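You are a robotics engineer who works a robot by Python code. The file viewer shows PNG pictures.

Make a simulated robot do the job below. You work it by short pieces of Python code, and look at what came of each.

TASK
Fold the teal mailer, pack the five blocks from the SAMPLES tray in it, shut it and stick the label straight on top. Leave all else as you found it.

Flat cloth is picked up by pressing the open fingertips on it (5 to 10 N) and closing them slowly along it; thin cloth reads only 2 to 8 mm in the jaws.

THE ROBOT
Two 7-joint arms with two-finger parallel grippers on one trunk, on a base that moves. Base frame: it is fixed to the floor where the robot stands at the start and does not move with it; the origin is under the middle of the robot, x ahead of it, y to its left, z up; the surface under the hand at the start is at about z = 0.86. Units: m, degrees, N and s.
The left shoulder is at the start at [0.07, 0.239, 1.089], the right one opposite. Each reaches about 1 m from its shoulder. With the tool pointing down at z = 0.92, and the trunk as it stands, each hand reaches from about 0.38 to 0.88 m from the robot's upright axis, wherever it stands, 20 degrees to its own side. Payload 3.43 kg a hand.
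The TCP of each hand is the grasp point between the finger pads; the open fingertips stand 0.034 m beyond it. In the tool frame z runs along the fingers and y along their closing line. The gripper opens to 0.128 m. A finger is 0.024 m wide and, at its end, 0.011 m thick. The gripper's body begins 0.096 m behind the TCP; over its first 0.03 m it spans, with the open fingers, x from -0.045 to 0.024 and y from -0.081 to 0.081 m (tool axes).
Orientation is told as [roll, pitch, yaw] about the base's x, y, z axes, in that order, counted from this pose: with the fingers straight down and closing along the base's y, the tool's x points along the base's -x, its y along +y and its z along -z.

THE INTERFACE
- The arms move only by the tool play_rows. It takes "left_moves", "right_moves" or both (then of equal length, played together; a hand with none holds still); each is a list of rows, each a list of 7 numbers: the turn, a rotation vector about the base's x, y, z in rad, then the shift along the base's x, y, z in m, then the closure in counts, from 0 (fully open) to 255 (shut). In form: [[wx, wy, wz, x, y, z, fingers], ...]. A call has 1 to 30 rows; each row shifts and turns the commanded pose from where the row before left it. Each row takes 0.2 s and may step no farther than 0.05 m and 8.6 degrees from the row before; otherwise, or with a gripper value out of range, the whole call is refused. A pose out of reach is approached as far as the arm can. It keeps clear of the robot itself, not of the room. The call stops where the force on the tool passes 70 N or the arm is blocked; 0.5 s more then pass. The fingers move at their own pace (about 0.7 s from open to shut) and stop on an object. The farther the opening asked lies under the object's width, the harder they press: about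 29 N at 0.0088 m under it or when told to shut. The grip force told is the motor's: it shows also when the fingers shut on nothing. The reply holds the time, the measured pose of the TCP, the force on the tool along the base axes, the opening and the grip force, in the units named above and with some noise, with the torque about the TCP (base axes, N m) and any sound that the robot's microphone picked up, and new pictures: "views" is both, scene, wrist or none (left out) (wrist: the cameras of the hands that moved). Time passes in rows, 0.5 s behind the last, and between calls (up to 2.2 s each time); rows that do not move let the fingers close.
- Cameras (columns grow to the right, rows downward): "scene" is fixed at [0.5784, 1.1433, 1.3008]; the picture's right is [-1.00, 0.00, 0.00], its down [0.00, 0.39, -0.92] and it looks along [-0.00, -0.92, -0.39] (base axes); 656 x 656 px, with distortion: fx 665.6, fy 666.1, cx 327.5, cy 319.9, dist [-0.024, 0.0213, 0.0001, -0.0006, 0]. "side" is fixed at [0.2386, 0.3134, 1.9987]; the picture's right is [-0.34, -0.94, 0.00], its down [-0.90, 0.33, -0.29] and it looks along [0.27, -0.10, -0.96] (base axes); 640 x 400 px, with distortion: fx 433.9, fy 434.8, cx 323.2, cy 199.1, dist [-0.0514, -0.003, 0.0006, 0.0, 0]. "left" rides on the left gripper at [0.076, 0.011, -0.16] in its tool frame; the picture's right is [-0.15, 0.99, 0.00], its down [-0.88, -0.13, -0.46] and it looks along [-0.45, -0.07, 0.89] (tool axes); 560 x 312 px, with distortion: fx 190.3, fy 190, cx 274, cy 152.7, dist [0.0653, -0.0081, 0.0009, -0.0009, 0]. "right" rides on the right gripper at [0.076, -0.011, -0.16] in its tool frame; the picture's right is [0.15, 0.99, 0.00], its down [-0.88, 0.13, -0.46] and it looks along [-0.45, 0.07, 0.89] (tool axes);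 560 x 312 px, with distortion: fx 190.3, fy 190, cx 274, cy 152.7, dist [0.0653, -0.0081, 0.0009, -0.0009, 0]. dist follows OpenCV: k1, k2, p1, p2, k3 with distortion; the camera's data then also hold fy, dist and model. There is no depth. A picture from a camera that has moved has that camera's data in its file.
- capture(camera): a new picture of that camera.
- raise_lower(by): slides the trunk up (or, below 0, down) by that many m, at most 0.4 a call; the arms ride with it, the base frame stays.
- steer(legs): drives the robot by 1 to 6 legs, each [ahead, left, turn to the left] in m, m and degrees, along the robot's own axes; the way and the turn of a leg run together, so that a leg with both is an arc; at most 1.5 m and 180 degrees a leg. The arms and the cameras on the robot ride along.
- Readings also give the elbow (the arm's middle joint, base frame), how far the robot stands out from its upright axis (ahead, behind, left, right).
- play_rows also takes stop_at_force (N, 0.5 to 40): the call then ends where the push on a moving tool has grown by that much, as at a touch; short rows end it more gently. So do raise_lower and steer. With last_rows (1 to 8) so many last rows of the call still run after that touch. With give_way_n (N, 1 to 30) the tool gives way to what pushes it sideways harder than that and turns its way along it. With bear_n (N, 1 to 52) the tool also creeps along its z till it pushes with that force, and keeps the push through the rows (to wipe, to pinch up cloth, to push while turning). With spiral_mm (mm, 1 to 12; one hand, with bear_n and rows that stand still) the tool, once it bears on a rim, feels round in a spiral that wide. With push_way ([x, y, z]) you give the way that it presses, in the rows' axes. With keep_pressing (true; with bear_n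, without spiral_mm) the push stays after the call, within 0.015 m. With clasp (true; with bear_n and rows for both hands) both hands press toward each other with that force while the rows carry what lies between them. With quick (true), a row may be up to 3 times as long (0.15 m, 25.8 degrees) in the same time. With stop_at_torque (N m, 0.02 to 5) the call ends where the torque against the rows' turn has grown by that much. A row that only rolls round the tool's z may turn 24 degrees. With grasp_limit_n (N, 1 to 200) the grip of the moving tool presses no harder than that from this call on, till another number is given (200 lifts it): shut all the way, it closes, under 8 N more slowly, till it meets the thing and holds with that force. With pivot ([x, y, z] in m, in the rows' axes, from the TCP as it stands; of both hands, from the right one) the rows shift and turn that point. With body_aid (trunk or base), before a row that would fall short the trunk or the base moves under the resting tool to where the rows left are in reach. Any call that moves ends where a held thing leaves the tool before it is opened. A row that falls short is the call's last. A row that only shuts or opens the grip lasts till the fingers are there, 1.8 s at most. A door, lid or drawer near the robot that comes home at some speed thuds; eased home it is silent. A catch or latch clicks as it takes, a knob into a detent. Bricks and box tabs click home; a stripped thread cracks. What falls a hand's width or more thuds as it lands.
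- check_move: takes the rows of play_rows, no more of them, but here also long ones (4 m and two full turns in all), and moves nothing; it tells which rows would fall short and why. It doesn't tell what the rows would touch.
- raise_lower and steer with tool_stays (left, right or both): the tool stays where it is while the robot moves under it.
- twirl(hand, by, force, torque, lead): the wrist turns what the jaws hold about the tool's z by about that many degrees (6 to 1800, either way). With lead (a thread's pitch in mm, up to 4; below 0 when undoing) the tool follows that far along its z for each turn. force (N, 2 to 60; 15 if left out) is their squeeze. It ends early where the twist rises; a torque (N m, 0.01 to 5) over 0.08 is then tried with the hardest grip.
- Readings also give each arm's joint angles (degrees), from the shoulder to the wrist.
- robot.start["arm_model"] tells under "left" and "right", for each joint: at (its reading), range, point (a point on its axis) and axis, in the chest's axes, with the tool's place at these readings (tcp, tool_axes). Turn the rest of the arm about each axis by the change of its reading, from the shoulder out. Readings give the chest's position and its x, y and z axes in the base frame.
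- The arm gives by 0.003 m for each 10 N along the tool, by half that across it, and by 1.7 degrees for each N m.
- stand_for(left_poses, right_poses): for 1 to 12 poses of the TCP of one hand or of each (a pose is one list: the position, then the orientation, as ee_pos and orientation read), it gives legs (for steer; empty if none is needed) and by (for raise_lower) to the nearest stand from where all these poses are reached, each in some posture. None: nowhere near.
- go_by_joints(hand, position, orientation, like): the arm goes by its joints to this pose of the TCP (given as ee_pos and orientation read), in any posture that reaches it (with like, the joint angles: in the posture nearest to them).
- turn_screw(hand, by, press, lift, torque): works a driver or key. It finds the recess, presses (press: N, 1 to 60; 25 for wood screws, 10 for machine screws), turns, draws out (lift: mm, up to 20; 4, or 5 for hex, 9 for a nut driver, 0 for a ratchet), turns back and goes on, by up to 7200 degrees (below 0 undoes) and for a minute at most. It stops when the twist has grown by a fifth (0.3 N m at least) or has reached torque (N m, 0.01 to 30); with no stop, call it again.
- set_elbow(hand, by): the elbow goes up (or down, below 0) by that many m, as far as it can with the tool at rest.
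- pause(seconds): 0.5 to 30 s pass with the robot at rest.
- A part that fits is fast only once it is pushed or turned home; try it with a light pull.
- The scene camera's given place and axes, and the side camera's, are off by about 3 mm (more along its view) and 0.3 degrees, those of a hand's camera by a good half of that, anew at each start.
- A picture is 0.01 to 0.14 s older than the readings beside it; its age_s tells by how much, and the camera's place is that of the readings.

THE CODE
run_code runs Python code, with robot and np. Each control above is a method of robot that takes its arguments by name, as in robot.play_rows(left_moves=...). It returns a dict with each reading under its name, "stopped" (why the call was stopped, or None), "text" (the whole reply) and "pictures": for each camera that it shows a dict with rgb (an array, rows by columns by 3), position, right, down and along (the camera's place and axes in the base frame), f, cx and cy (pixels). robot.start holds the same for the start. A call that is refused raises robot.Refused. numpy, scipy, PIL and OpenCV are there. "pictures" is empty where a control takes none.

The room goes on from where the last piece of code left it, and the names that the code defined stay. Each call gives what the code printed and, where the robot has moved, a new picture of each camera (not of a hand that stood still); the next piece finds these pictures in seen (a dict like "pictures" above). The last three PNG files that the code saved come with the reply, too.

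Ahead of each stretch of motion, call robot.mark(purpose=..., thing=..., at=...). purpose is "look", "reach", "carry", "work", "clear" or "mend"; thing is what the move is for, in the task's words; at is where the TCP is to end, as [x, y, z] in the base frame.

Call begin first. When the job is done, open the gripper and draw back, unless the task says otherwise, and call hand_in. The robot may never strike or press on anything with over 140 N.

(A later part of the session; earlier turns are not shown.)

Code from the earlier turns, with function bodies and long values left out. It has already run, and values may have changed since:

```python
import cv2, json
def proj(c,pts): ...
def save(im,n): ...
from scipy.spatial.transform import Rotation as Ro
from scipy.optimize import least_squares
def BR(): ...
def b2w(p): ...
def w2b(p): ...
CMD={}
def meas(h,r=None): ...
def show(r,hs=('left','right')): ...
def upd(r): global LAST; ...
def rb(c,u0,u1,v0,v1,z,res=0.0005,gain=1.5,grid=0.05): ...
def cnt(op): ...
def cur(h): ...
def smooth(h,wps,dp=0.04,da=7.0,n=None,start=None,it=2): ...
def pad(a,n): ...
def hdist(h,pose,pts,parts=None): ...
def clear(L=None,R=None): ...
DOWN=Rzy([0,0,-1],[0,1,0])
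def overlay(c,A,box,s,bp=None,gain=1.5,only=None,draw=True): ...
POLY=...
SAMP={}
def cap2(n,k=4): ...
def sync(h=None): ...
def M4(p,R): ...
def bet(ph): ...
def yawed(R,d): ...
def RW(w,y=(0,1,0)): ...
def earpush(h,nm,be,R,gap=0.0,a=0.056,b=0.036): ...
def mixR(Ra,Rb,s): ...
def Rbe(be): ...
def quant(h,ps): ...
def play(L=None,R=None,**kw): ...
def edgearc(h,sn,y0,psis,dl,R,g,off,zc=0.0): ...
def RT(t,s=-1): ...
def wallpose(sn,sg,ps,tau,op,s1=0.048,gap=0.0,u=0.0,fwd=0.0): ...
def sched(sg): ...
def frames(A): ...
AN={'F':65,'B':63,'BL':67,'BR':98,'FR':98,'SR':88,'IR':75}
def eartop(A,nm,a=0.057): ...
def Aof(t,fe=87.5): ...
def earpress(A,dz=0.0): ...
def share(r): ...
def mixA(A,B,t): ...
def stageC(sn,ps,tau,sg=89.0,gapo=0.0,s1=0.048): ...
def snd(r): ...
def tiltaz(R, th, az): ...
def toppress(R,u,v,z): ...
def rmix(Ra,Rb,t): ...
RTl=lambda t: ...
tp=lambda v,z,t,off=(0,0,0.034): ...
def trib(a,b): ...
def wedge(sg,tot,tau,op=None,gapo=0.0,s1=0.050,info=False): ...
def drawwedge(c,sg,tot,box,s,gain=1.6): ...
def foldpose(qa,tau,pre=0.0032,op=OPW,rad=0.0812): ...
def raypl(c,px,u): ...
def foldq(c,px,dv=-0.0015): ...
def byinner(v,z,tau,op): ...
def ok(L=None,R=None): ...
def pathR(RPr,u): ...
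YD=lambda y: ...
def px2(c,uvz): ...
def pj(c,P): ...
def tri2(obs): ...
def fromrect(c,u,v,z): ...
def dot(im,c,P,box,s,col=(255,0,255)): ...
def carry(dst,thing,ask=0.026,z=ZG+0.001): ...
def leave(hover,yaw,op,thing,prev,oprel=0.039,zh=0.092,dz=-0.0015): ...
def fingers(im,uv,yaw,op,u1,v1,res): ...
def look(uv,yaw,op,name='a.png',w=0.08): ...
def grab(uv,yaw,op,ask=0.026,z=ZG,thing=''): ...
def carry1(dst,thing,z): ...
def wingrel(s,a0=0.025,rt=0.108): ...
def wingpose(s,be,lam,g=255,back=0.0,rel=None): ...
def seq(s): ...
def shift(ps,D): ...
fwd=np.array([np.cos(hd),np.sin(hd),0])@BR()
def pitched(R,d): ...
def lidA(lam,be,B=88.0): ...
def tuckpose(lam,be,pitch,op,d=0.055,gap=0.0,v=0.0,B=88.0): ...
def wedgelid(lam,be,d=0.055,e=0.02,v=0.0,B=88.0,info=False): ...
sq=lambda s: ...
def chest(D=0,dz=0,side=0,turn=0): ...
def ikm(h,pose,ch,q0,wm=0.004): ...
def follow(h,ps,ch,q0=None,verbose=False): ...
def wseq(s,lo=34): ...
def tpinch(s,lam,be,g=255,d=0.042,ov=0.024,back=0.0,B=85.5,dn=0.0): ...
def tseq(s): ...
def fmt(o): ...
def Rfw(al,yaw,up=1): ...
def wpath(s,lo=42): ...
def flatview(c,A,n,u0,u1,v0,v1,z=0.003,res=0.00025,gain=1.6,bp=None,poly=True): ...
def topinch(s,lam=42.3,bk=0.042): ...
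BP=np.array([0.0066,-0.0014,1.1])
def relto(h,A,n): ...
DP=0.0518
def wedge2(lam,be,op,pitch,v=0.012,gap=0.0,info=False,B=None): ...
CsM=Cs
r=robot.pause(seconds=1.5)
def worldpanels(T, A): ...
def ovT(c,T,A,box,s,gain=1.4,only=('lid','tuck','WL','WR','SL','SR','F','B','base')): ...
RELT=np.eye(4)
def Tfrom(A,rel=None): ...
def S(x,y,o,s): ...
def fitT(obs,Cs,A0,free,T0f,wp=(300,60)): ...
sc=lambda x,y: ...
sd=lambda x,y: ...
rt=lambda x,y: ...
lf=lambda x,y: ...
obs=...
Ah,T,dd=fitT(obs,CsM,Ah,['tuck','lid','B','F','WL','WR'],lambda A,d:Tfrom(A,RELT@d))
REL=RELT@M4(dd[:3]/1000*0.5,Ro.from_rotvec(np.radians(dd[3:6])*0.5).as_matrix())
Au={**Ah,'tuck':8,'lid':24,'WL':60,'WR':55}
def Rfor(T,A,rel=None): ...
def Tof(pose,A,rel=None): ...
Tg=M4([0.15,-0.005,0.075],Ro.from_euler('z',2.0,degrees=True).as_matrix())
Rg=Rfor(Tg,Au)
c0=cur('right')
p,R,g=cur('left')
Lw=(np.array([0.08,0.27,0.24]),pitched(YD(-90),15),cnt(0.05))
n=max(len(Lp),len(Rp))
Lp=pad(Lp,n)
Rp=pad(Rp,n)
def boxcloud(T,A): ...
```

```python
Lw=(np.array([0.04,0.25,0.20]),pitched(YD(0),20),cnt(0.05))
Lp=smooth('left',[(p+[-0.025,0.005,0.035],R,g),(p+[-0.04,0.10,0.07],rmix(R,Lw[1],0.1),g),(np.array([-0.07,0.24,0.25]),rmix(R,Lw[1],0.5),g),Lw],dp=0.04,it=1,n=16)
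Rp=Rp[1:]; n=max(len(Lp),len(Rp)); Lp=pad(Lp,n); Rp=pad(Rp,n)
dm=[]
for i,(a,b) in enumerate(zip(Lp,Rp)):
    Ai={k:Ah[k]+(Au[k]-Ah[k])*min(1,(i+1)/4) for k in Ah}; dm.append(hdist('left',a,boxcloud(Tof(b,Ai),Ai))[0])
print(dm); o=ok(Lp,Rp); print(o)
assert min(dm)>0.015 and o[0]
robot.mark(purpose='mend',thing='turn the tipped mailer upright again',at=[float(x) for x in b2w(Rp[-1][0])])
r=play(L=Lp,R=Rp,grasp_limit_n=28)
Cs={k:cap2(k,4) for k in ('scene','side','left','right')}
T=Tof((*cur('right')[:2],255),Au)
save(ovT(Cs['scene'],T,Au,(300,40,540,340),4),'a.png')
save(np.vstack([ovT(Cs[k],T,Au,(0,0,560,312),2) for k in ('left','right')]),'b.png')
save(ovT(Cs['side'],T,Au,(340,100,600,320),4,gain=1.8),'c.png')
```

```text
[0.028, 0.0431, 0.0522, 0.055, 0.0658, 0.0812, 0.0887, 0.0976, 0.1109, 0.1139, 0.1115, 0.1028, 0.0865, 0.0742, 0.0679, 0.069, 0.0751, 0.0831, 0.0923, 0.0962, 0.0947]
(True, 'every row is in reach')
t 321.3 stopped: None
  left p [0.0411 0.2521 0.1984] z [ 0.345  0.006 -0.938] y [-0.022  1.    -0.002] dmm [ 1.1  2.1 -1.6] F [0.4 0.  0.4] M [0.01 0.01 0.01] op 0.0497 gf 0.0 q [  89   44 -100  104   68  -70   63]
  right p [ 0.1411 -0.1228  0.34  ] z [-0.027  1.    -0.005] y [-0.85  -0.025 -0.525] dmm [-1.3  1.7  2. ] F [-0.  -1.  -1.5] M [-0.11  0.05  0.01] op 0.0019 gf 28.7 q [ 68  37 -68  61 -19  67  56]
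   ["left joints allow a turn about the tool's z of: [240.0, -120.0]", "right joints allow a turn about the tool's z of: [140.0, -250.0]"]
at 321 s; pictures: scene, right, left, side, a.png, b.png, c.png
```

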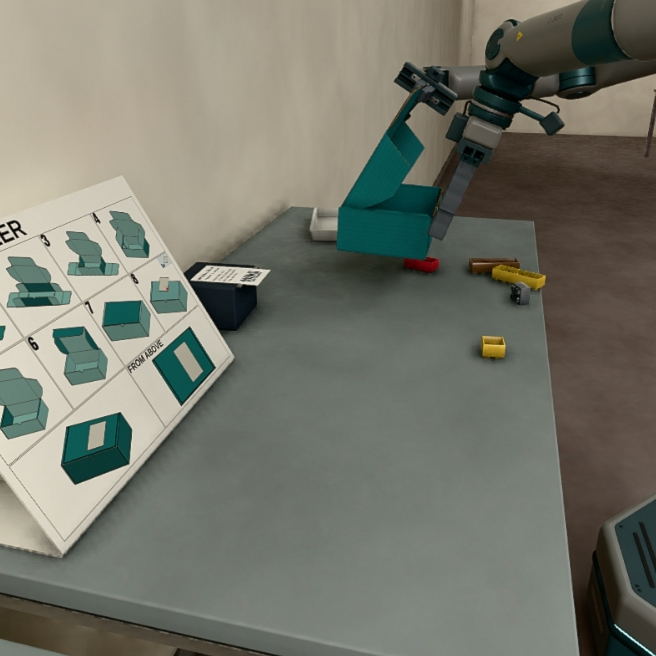

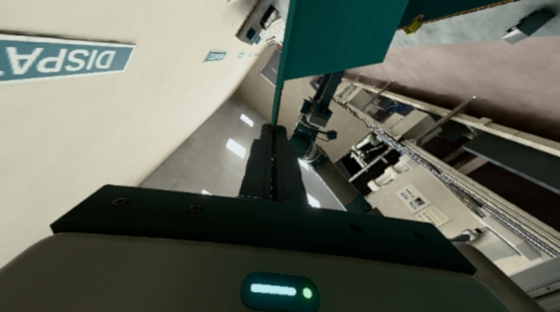

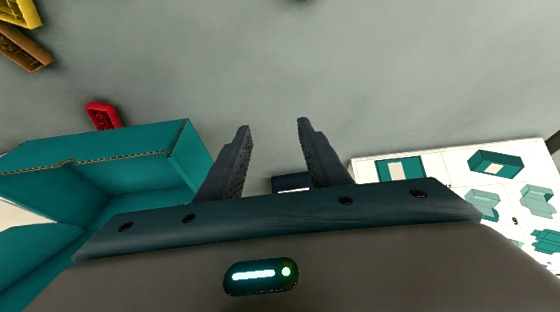

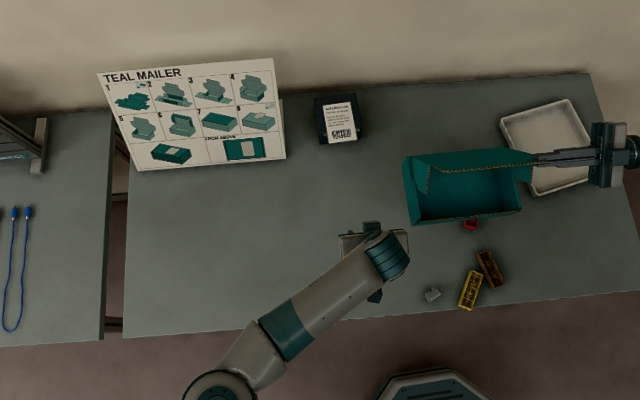

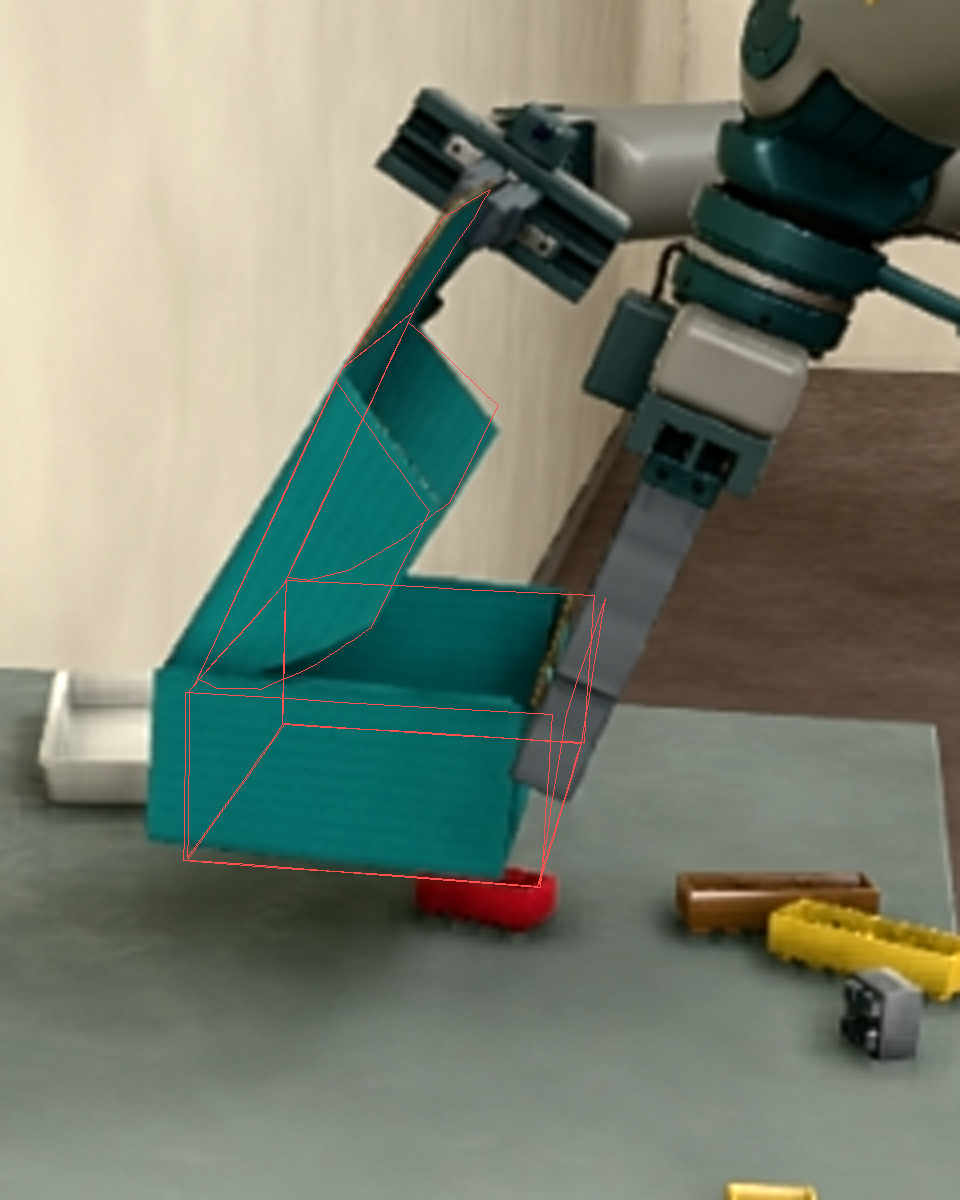

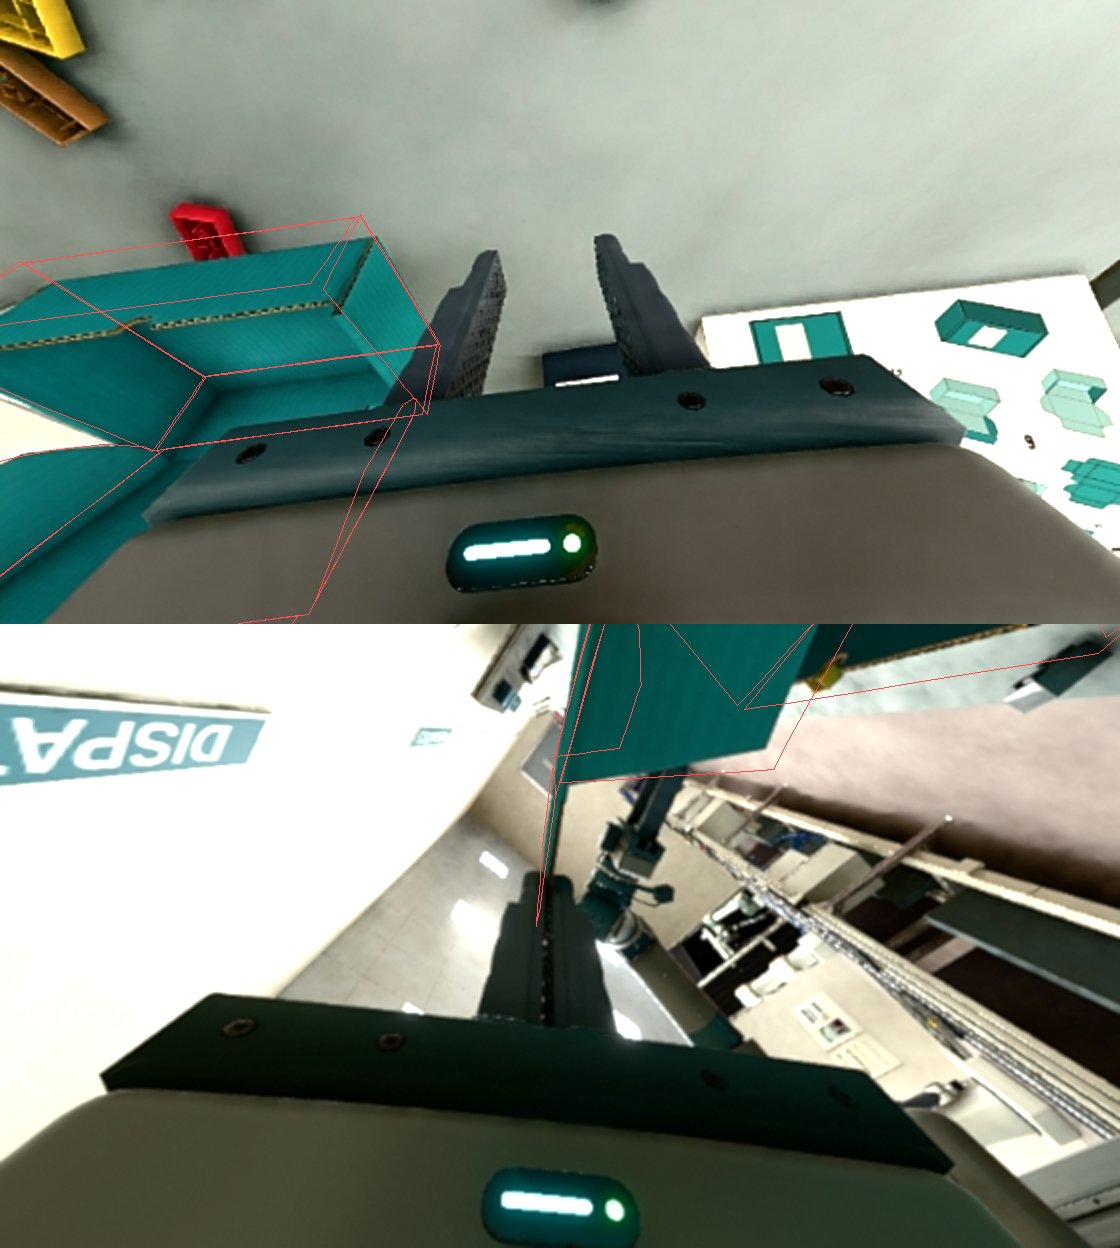

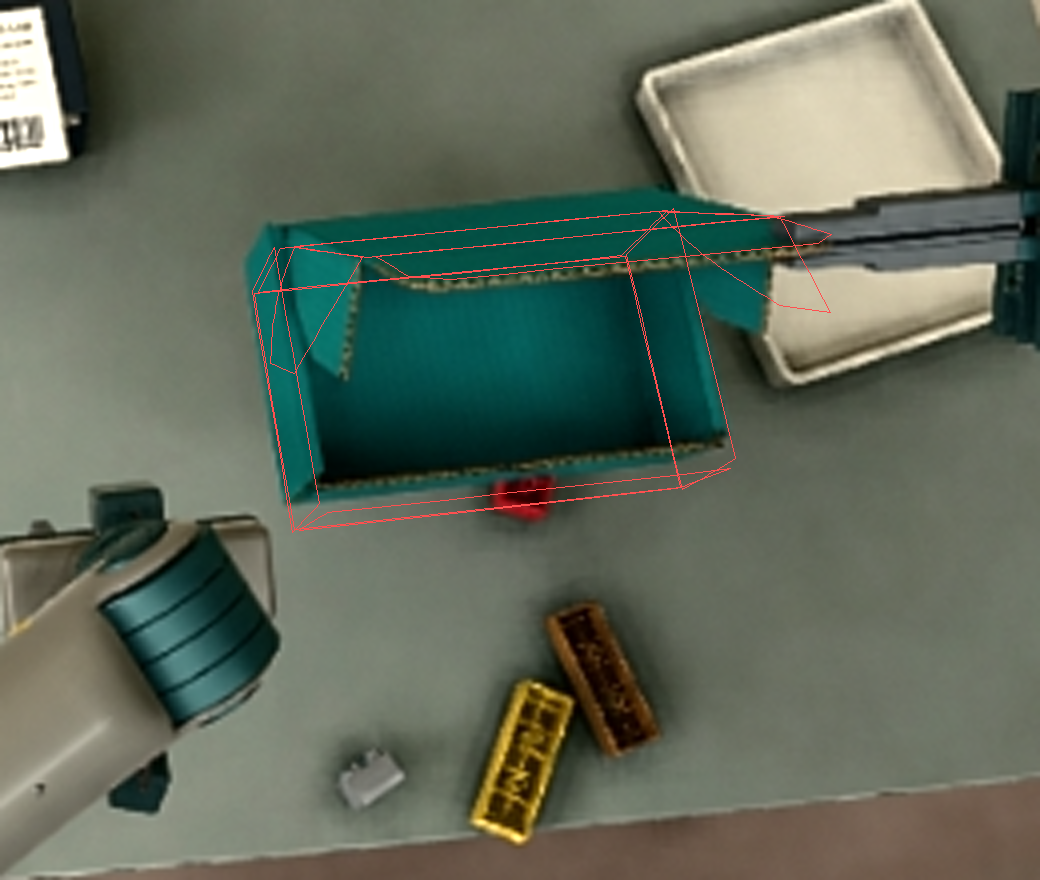

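```python
CsU=Cs
sc=lambda x,y:S(x,y,(300,40),4); sd=lambda x,y:S(x,y,(340,100),4)
obs=[('scene',sc(148,838),'base',(0.081,0.127,0)),('scene',sc(505,877),'base',(-0.081,0.127,0)),('scene',sc(157,668),'B',(0.157,0.124,0)),('scene',sc(444,507),'WL',(0.2795,0.184,0.001)),('scene',sc(497,430),'WR',(0.2795,-0.184,0.001)),('scene',sc(343,368),'lid',(0.3085,0.114,0.001)),
 ('side',sd(345,378),'WL',(0.2795,0.184,0.001)),('side',sd(765,332),'WR',(0.2795,-0.184,0.001)),('side',sd(268,226),'B',(0.157,0.124,0)),('side',sd(725,437),'F',(-0.156,-0.122,0.001)),('side',sd(320,486),'F',(-0.156,0.122,0.001)),
 ('left',lf(375,236),'base',(-0.081,0.127,0)),('left',lf(333,305),'F',(-0.156,0.122,0.001)),('right',rt(766,748),'WR',(0.2795,-0.184,0))]
Au,T,dd=fitT(obs,Cs,{**Au,'tuck':3,'lid':29,'WL':80,'WR':80},['tuck','lid','F','WL','WR'],lambda A,d:Tfrom(A,RELT@d))
print('T',T[:3,3].round(4),Ro.from_matrix(T[:3,:3]).as_euler('xyz',degrees=True).round(1))
REL=RELT@M4(dd[:3]/1000,Ro.from_rotvec(np.radians(dd[3:6])).as_matrix())
save(ovT(Cs['scene'],T,Au,(300,40,540,300),4),'a.png')
save(rb(Cs['side'],-0.16,0.2,-0.15,0.16,0.023,res=0.0003,gain=1.8,grid=0.02),'b.png')
```

```text
d [-3.6  0.6  2.   0.1  1.2  0.2] {'tuck': np.float64(1.7), 'lid': np.float64(28.5), 'F': np.float64(87.8), 'WL': np.float64(88.4), 'WR': np.float64(80.4)} res [0.4 1.2 0.1 0.7 0.6 0.3 0.7 2.  1.  1.3 0.2 1.3 0.2 0.2 1.5 0.1 0.5 1.6
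 1.4 0.7 0.5 0.6 0.9 1.4 1.7 1.1 1.  0.2]
T [0.1658 0.0005 0.0813] [ 0.7 -1.8  2.2]
at 321 s; pictures: a.png, b.png
```

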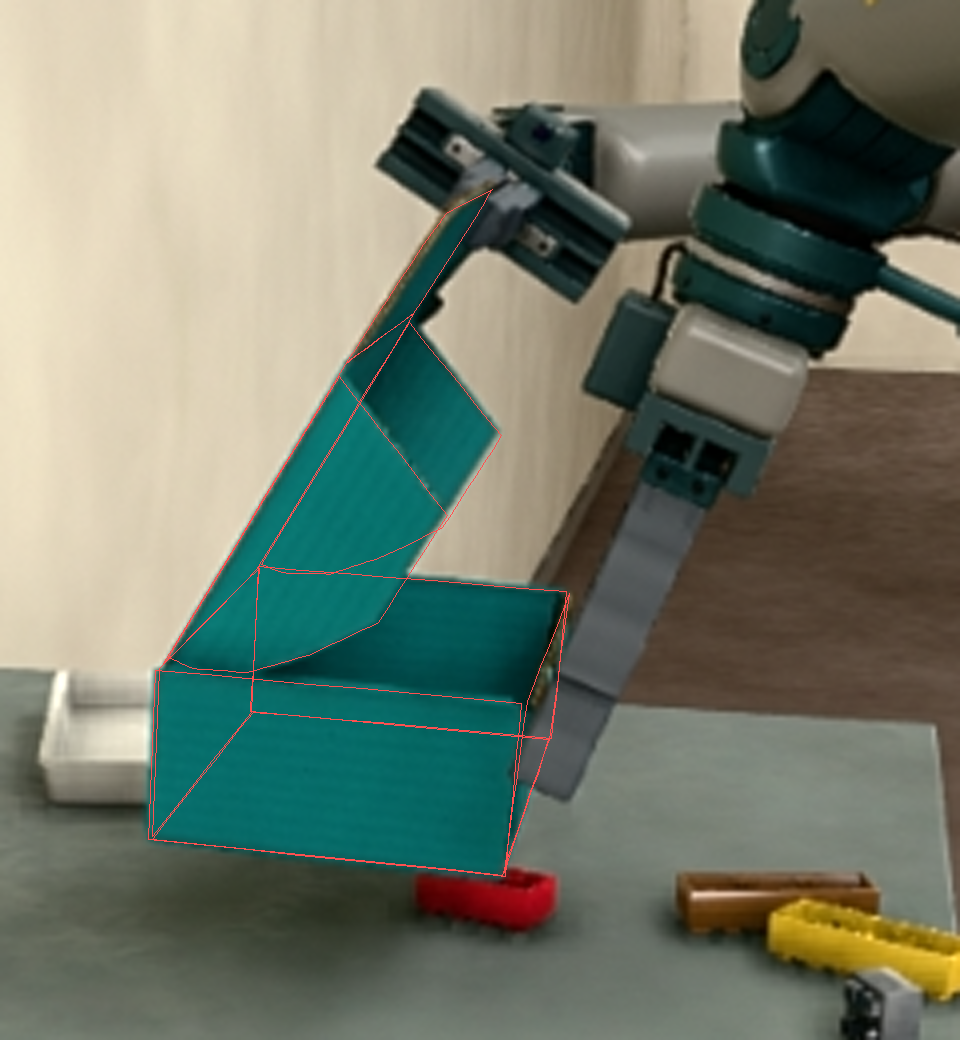

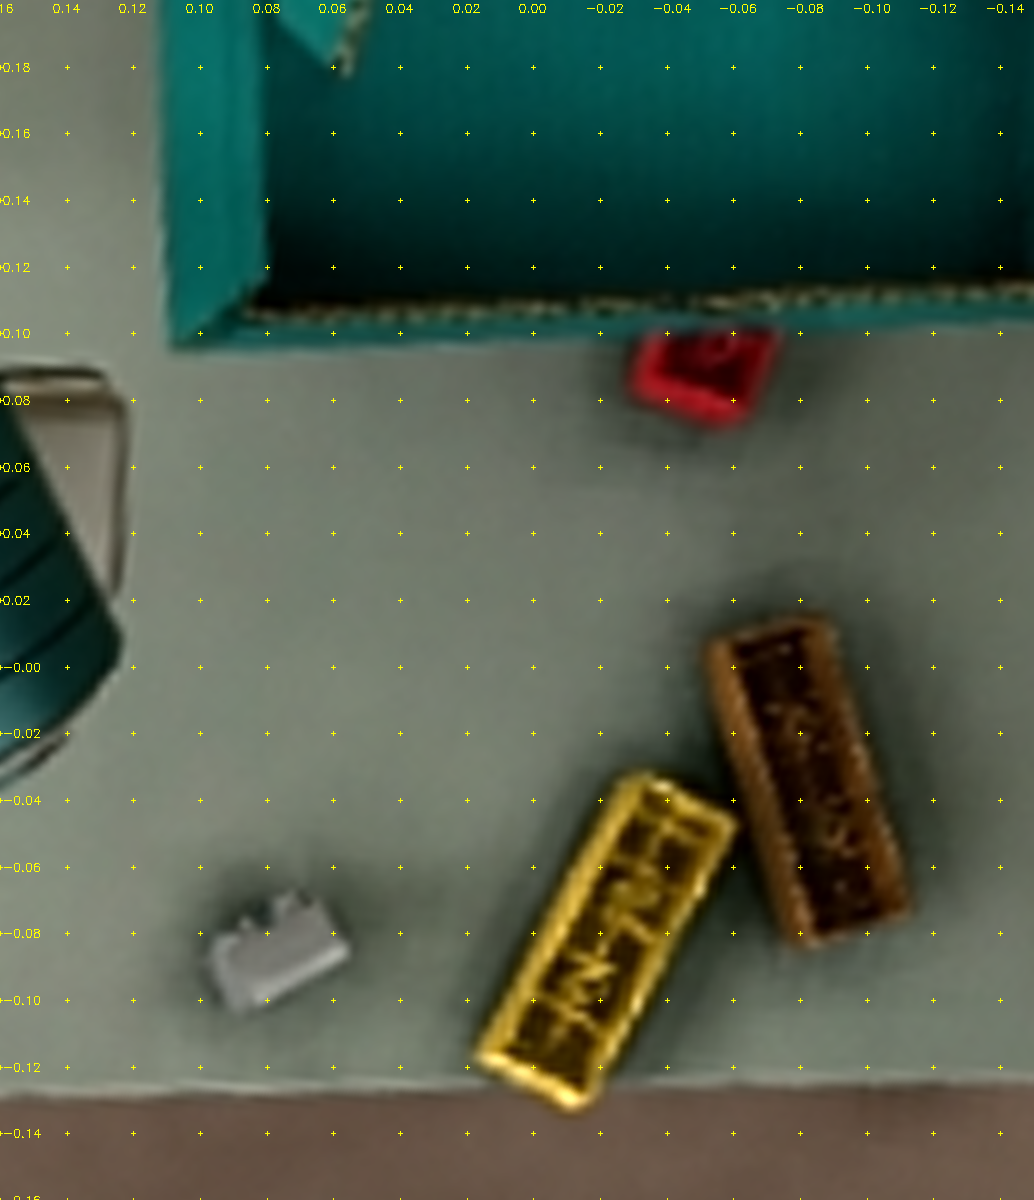

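```python
BPs=BP.copy(); BP=np.array([0,0,0.])
Ac={**AN,'B':90,'F':86,'lid':29,'tuck':2,'WL':87,'WR':87}
F_=frames(Ac); CL={k:(SAMP[k]@F_[k].T)[:,:3] for k in F_ if k not in('base','BL','BR','FL','FR')}
PC=np.vstack(list(CL.values())); LB=np.concatenate([[k]*len(v) for k,v in CL.items()])
def tipat(u,v,z,pitch,yaw,op):
    R=yawed(Ro.from_euler('y',-pitch,degrees=True).as_matrix()@DOWN,yaw); return (np.array([u,v,z])-0.034*R[:,2],R,cnt(op))
for v in (0,0.025,0.045,0.065,0.08):
    best=[]
    for pitch in (10,15,20,25,30,35):
        for yaw in (0,15,30,45):
            for u in (-0.04,-0.03,-0.02,-0.01,0,0.01):
                best.append((hdist('left',tipat(u,v,0.012,pitch,yaw,0.04),PC),pitch,yaw,u))
    best.sort(key=lambda x:-x[0][0]); print(v,best[:3],'| yaw0',[b for b in best if b[2]==0][:2])
BP=BPs
save(np.hstack([ovT(CsU['right'],T,Au,(270,0,430,100),5,gain=2,only=('WR','lid')),overlay(CsU['right'],Au,(270,0,430,100),5,gain=3,draw=False)]),'a.png')
save(overlay(CsU['left'],Au,(0,140,230,312),6,gain=2.2,draw=False),'b.png')
save(overlay(CsU['side'],Au,(395,135,545,235),9,gain=2.2,draw=False),'c.png')
```

```text
0 [((0.0357, 'fin-'), 25, 0, 0), ((0.0354, 'body'), 25, 0, 0.01), ((0.035, 'body'), 30, 0, 0.01)] | yaw0 [((0.0357, 'fin-'), 25, 0, 0), ((0.0354, 'body'), 25, 0, 0.01)]
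0.025 [((0.0216, 'body'), 30, 15, 0.01), ((0.0204, 'fin+'), 30, 15, 0), ((0.0204, 'fin+'), 35, 15, 0.01)] | yaw0 [((0.0122, 'body'), 35, 0, 0), ((0.012, 'body'), 30, 0, -0.01)]
0.045 [((0.0185, 'fin+'), 35, 30, 0.01), ((0.0175, 'fin+'), 30, 30, 0), ((0.0135, 'body'), 25, 30, -0.01)] | yaw0 [((0.0093, 'body'), 35, 0, -0.01), ((0.0065, 'body'), 30, 0, -0.02)]
0.065 [((0.0185, 'fin+'), 35, 30, 0.01), ((0.0173, 'body'), 30, 30, 0), ((0.0135, 'body'), 25, 30, -0.01)] | yaw0 [((0.0093, 'body'), 35, 0, -0.01), ((0.0065, 'body'), 30, 0, -0.02)]
0.08 [((0.0091, 'body'), 35, 45, 0), ((0.0069, 'tip+'), 35, 30, 0), ((0.0069, 'tip+'), 35, 30, 0.01)] | yaw0 [((0.0006, 'fin+'), 20, 0, -0.04), ((0.0006, 'fin+'), 25, 0, -0.03)]
at 321 s; pictures: a.png, b.png, c.png
```

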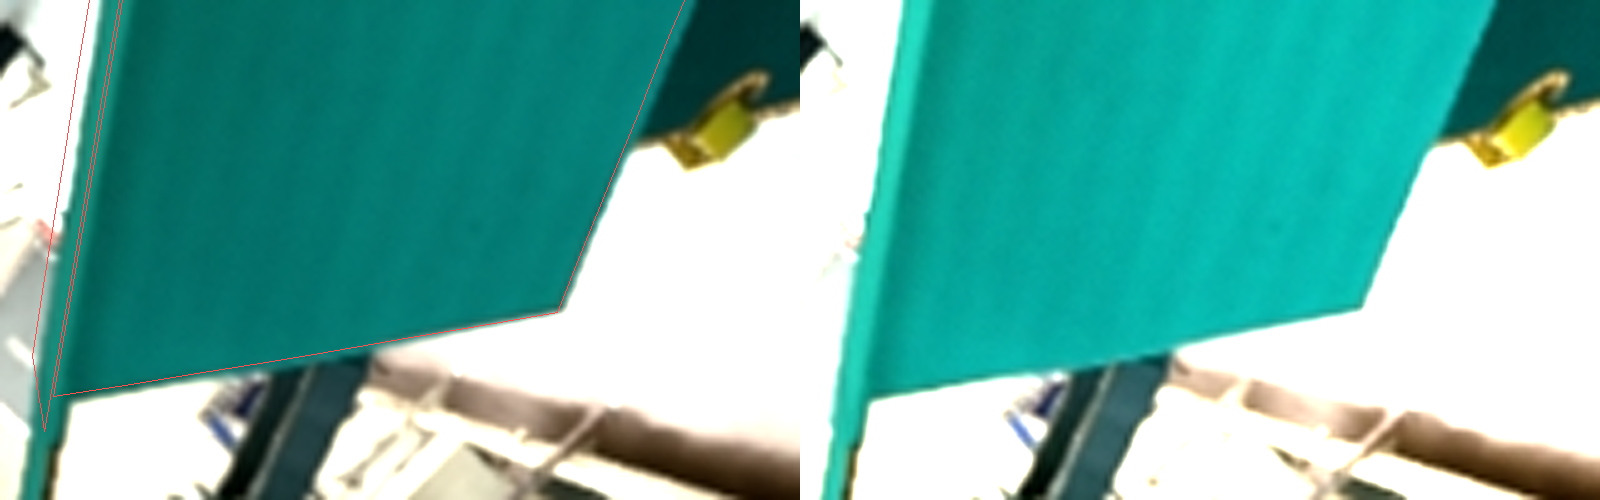

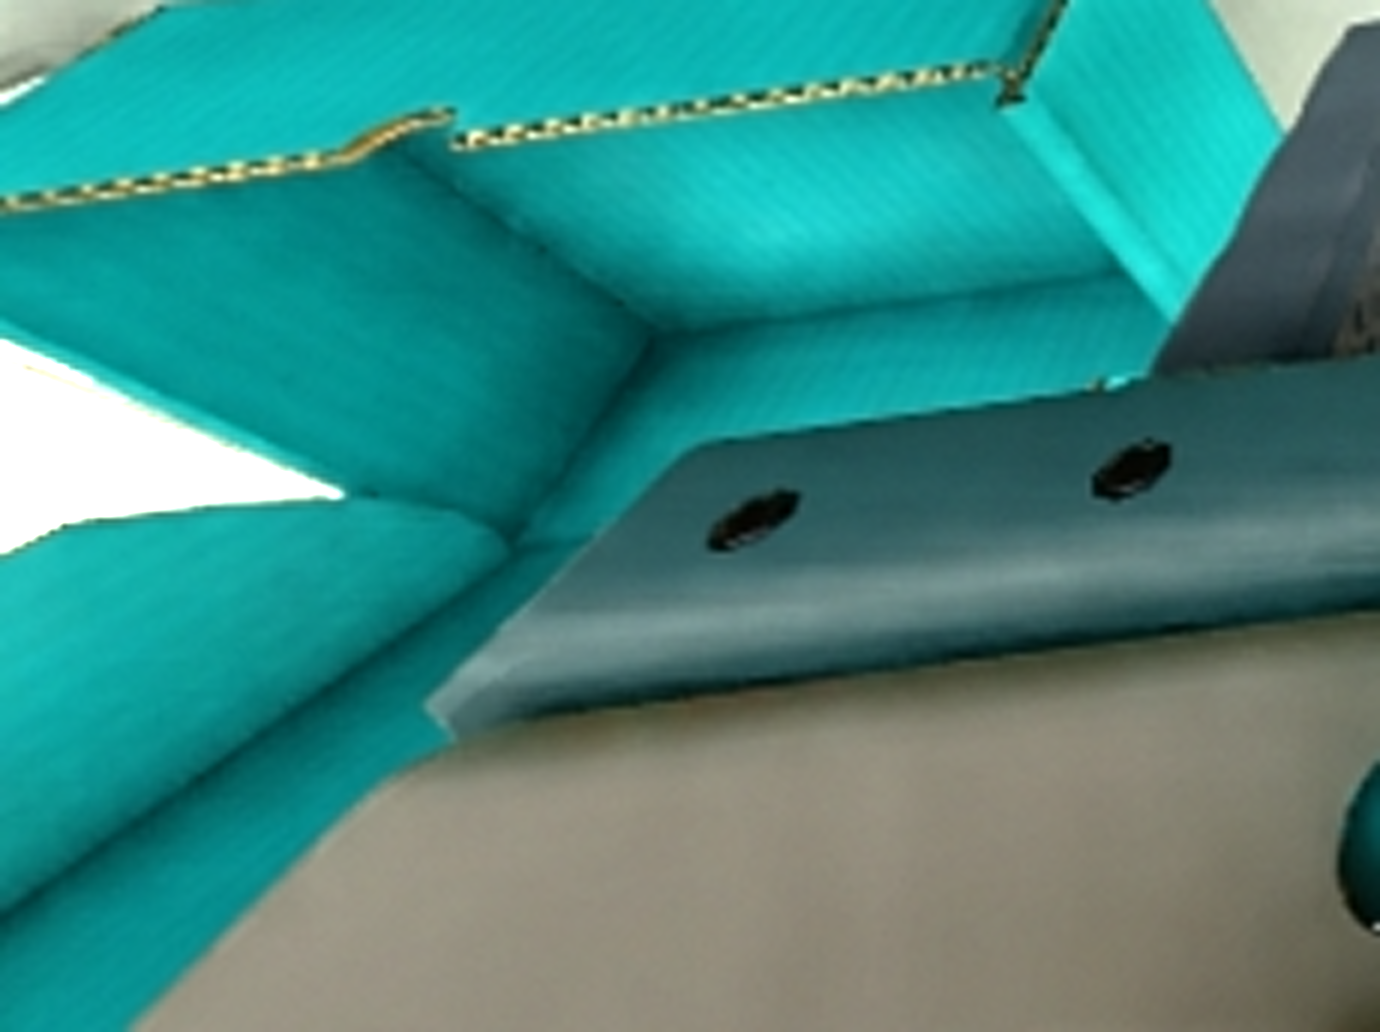

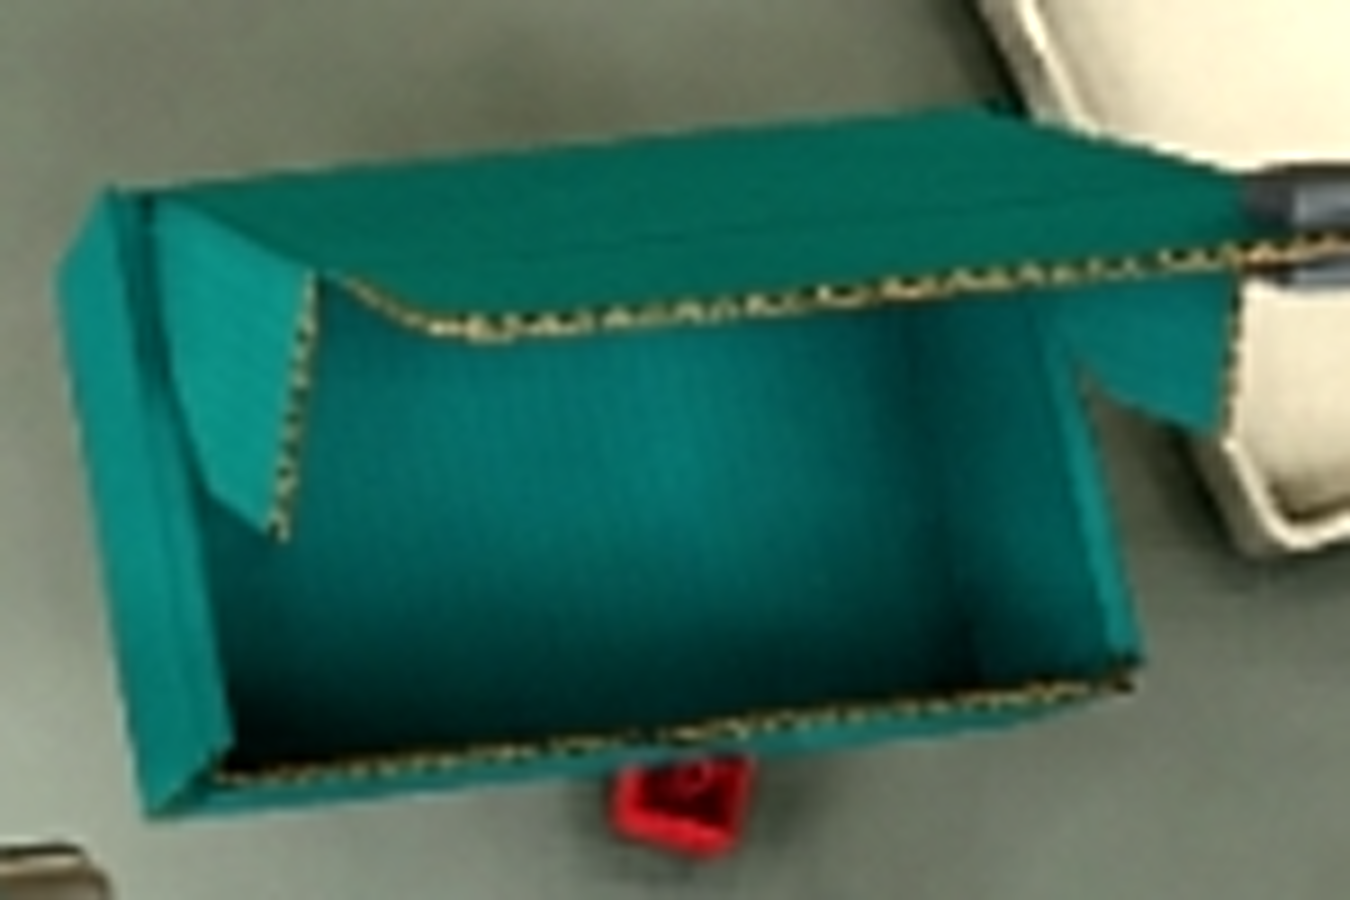

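```python
robot.mark(purpose='mend',thing='carry the mailer to the free table behind the fallen blocks',at=[float(x) for x in b2w(cur('right')[0]+0.075*fwd)])
r=upd(robot.steer(legs=[[0.075,0,0]]))
for h in ('left','right'): CMD[h]=meas(h)
show(r); print(r['robot x, y, heading'])
T=Tof(cur('right'),Au); print('T',T[:3,3].round(4),Ro.from_matrix(T[:3,:3]).as_euler('xyz',degrees=True).round(1))
Cs={k:cap2(k,4) for k in ('scene','side','left')}
save(ovT(Cs['scene'],T,Au,(270,40,540,320),4),'a.png')
save(rb(Cs['side'],-0.16,0.36,-0.3,0.4,0.023,res=0.0006,gain=1.8,grid=0.05),'b.png')
```

```text
t 323.4 stopped: None
  left p [0.1183 0.257  0.1994] z [ 0.345  0.007 -0.938] y [-0.024  1.    -0.002] dmm [0. 0. 0.] F [ 0.3  0.1 -0.1] M [ 0.01 -0.01 -0.02] op 0.0497 gf 0.0 q [  89   44 -100  104   68  -70   63]
  right p [ 0.2177 -0.1175  0.338 ] z [-0.026  1.    -0.006] y [-0.853 -0.026 -0.521] dmm [0. 0. 0.] F [-0.3  0.2 -1.1] M [-0.15  0.03 -0.05] op 0.0019 gf 28.9 q [ 68  37 -68  60 -19  67  56]
[-0.2422, 0.0535, -11.6]
T [0.2412 0.0053 0.0789] [ 0.6 -1.5  2.2]
at 323 s; pictures: scene, right, left, side, a.png, b.png
```

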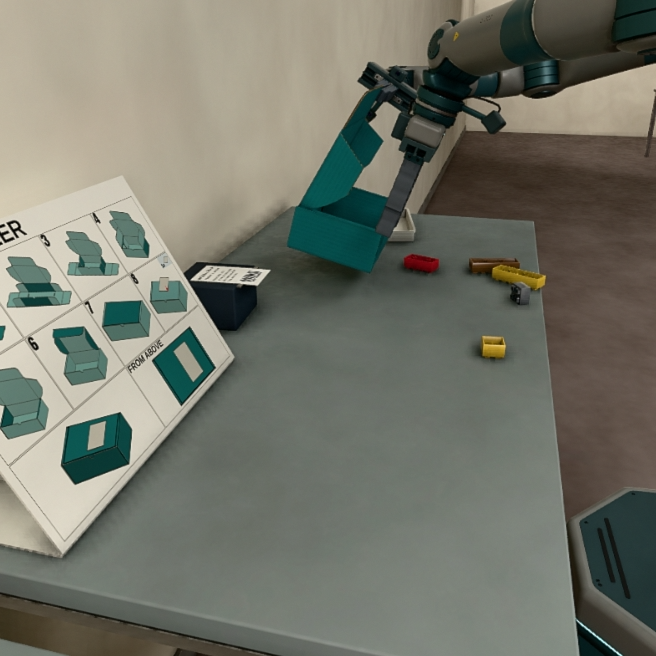

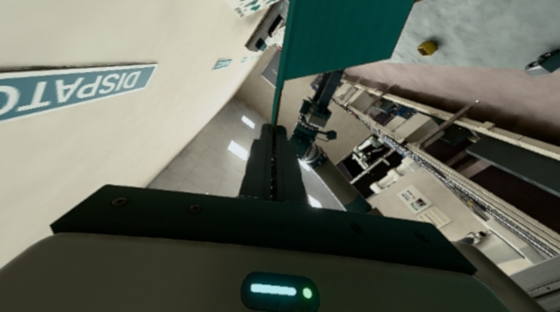

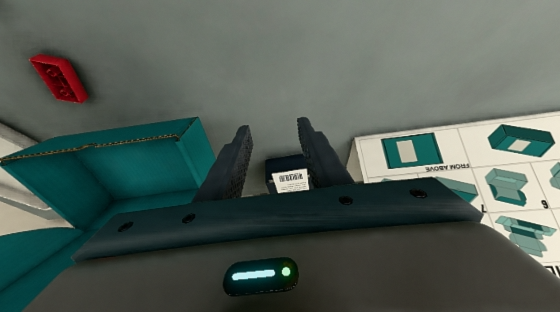

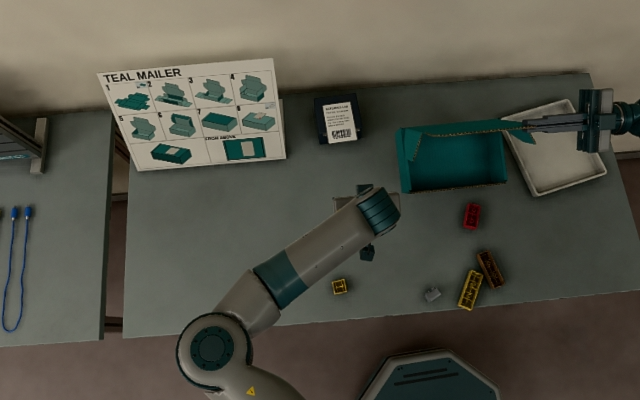

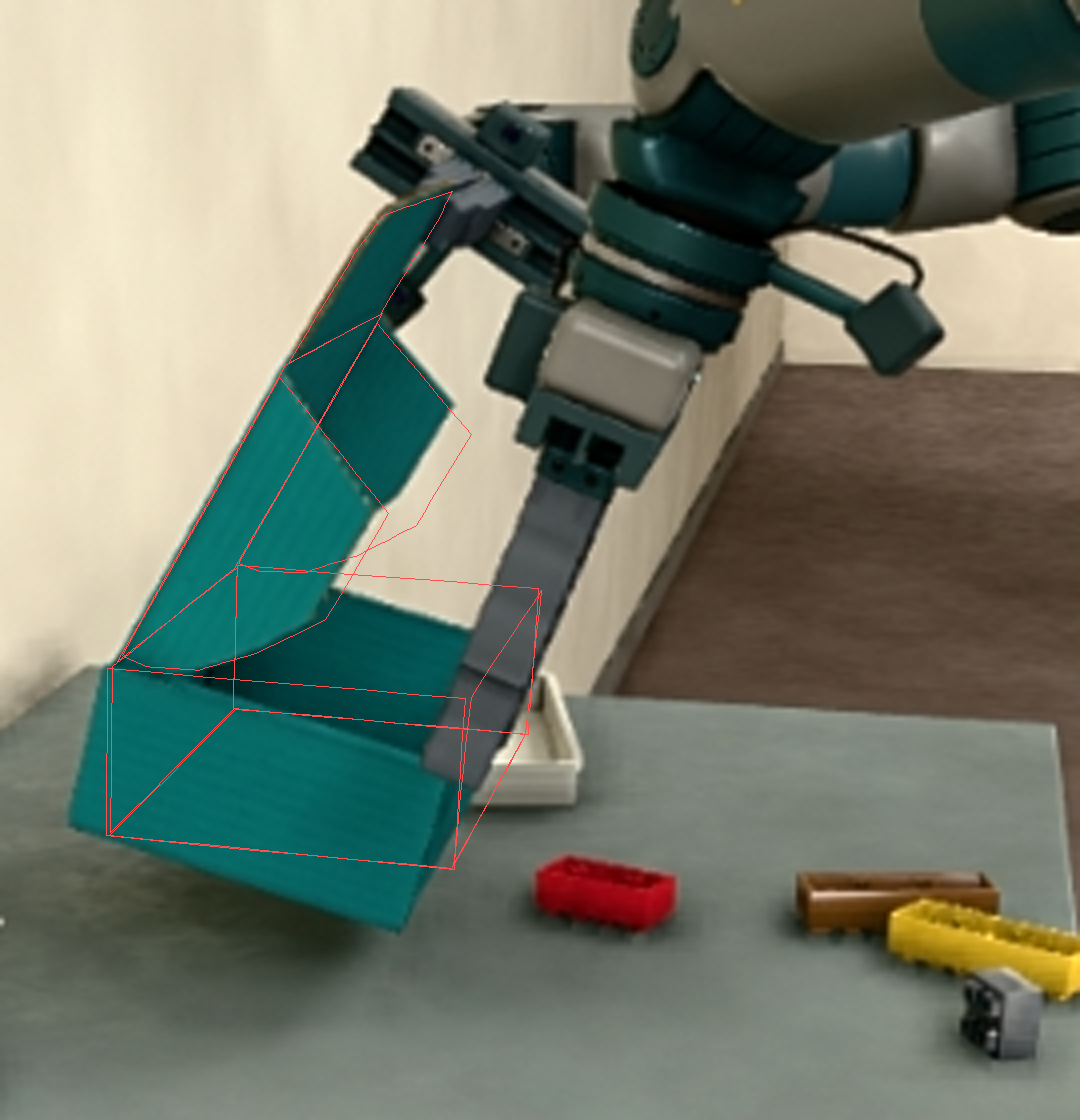

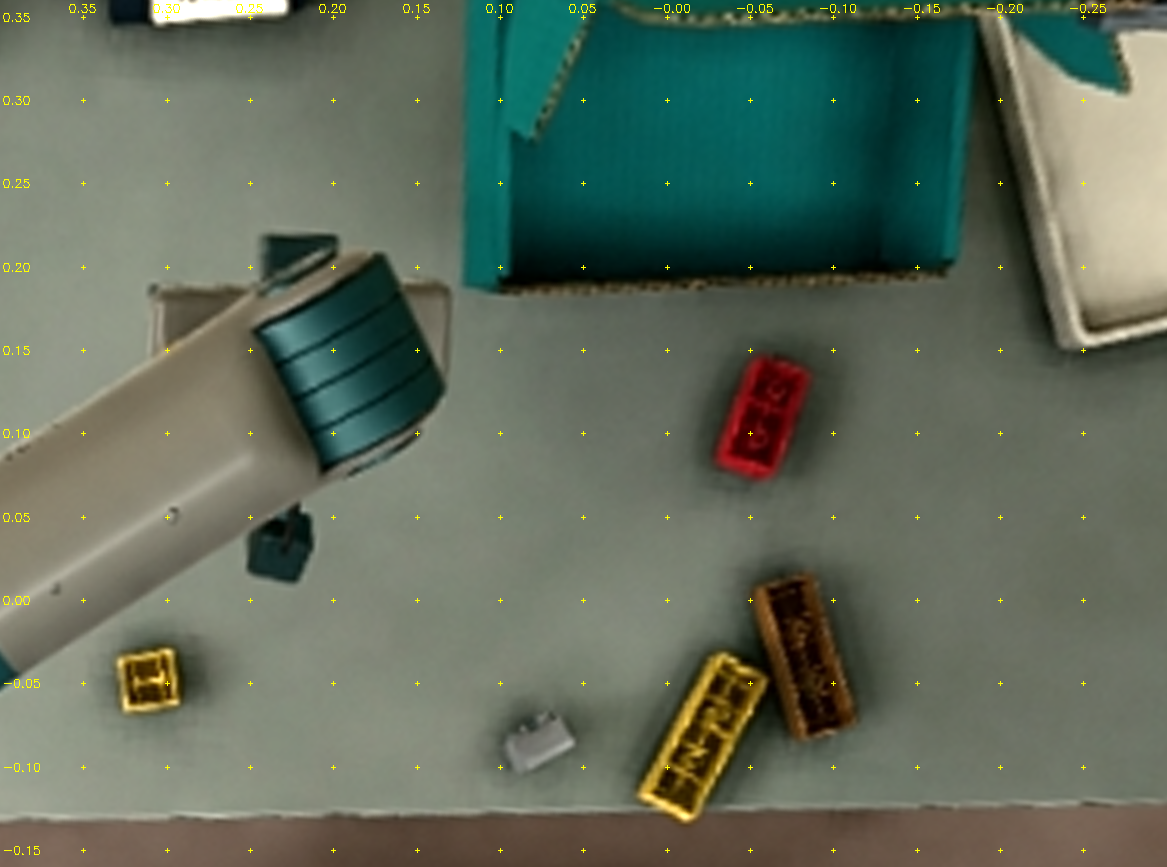

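```python
Cs={k:cap2(k,4) for k in ('scene','side','left','right')}; CsV=Cs
sc=lambda x,y:S(x,y,(270,40),4)
obs=[('scene',sc(70,825),'base',(0.081,0.127,0)),('scene',sc(403,933),'base',(-0.081,0.127,0)),('scene',sc(105,667),'B',(0.157,0.124,0)),('scene',sc(376,512),'WL',(0.2795,0.184,0.001)),('scene',sc(455,404),'WR',(0.2795,-0.184,0.001)),('scene',sc(284,370),'lid',(0.3085,0.114,0.001)),
 ('side',px2(Cs['side'],(0.277,0.082,0.023)),'WL',(0.2795,0.184,0.001)),('side',px2(Cs['side'],(0.306,-0.277,0.023)),'WR',(0.2795,-0.184,0.001)),('side',px2(Cs['side'],(0.195,-0.167,0.023)),'F',(-0.156,-0.122,0.001)),('side',px2(Cs['side'],(0.186,0.100,0.023)),'F',(-0.156,0.122,0.001)),
 ('left',np.array([198,116.5]),'base',(-0.081,0.127,0)),('left',np.array([179,137]),'F',(-0.156,0.122,0.001)),('right',np.array([391,58]),'WR',(0.2795,-0.184,0))]
Av,T,dd=fitT(obs,Cs,{**Au,'lid':15,'WL':70,'WR':55,'B':88},['tuck','lid','B','F','WL','WR'],lambda A,d:Tfrom(A,RELT@d))
print('T',T[:3,3].round(4),Ro.from_matrix(T[:3,:3]).as_euler('xyz',degrees=True).round(1))
REL=RELT@M4(dd[:3]/1000,Ro.from_rotvec(np.radians(dd[3:6])).as_matrix())
save(ovT(Cs['scene'],T,Av,(270,40,480,300),4),'a.png')
save(np.vstack([ovT(Cs[k],T,Av,(0,0,560,312),2) for k in ('left','right')]),'b.png')
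BPs=BP.copy(); BP=np.array([0,0,0.])
Ac={**Av,'lid':180-Av['B']-73}
F_=frames(Ac); PC=np.vstack([(SAMP[k]@F_[k].T)[:,:3] for k in F_ if k not in('base','BL','BR','FL','FR')])
for v in (0,0.03,0.05,0.07,-0.07):
    best=[(hdist('left',tipat(u,v,0.012,pitch,0,0.04),PC),pitch,u) for pitch in (10,15,20,25,30) for u in (-0.04,-0.03,-0.02,-0.01,0,0.01,0.03)]
    best.sort(key=lambda x:-x[0][0]); print(v,best[:4])
BP=BPs
```

```text
d [-3.1 -1.2  2.1 -0.5  0.9 -0.3] {'tuck': np.float64(0.9), 'lid': np.float64(16.5), 'B': np.float64(90.2), 'F': np.float64(87.8), 'WL': np.float64(75.8), 'WR': np.float64(49.5)} res [0.8 1.3 0.1 0.7 0.2 0.9 0.4 1.5 1.  1.5 0.3 1.3 0.1 0.7 1.7 1.1 0.6 0.3
 0.6 0.8 1.6 0.8 2.4 0.7 0.8 0. ]
T [0.2599 0.0057 0.0646] [  0.7 -13.5   1.3]
0 [((0.0442, 'body'), 20, 0.01), ((0.0432, 'body'), 15, 0), ((0.0425, 'fin-'), 25, 0.01), ((0.0416, 'fin-'), 20, 0)]
0.03 [((0.0242, 'body'), 30, 0), ((0.0231, 'body'), 25, -0.01), ((0.0223, 'body'), 20, -0.02), ((0.0208, 'body'), 30, 0.01)]
0.05 [((0.0163, 'fin-'), 30, -0.01), ((0.0153, 'fin-'), 25, -0.02), ((0.0134, 'fin-'), 20, -0.03), ((0.0126, 'body'), 30, 0)]
0.07 [((0.0106, 'fin+'), 15, -0.04), ((0.0106, 'fin+'), 20, -0.03), ((0.0106, 'fin+'), 25, -0.02), ((0.0106, 'fin+'), 30, -0.01)]
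-0.07 [((0.0106, 'fin-'), 10, -0.04), ((0.0106, 'fin-'), 10, -0.03), ((0.0106, 'fin-'), 15, -0.04), ((0.0106, 'fin-'), 15, -0.03)]
at 323 s; pictures: a.png, b.png
```

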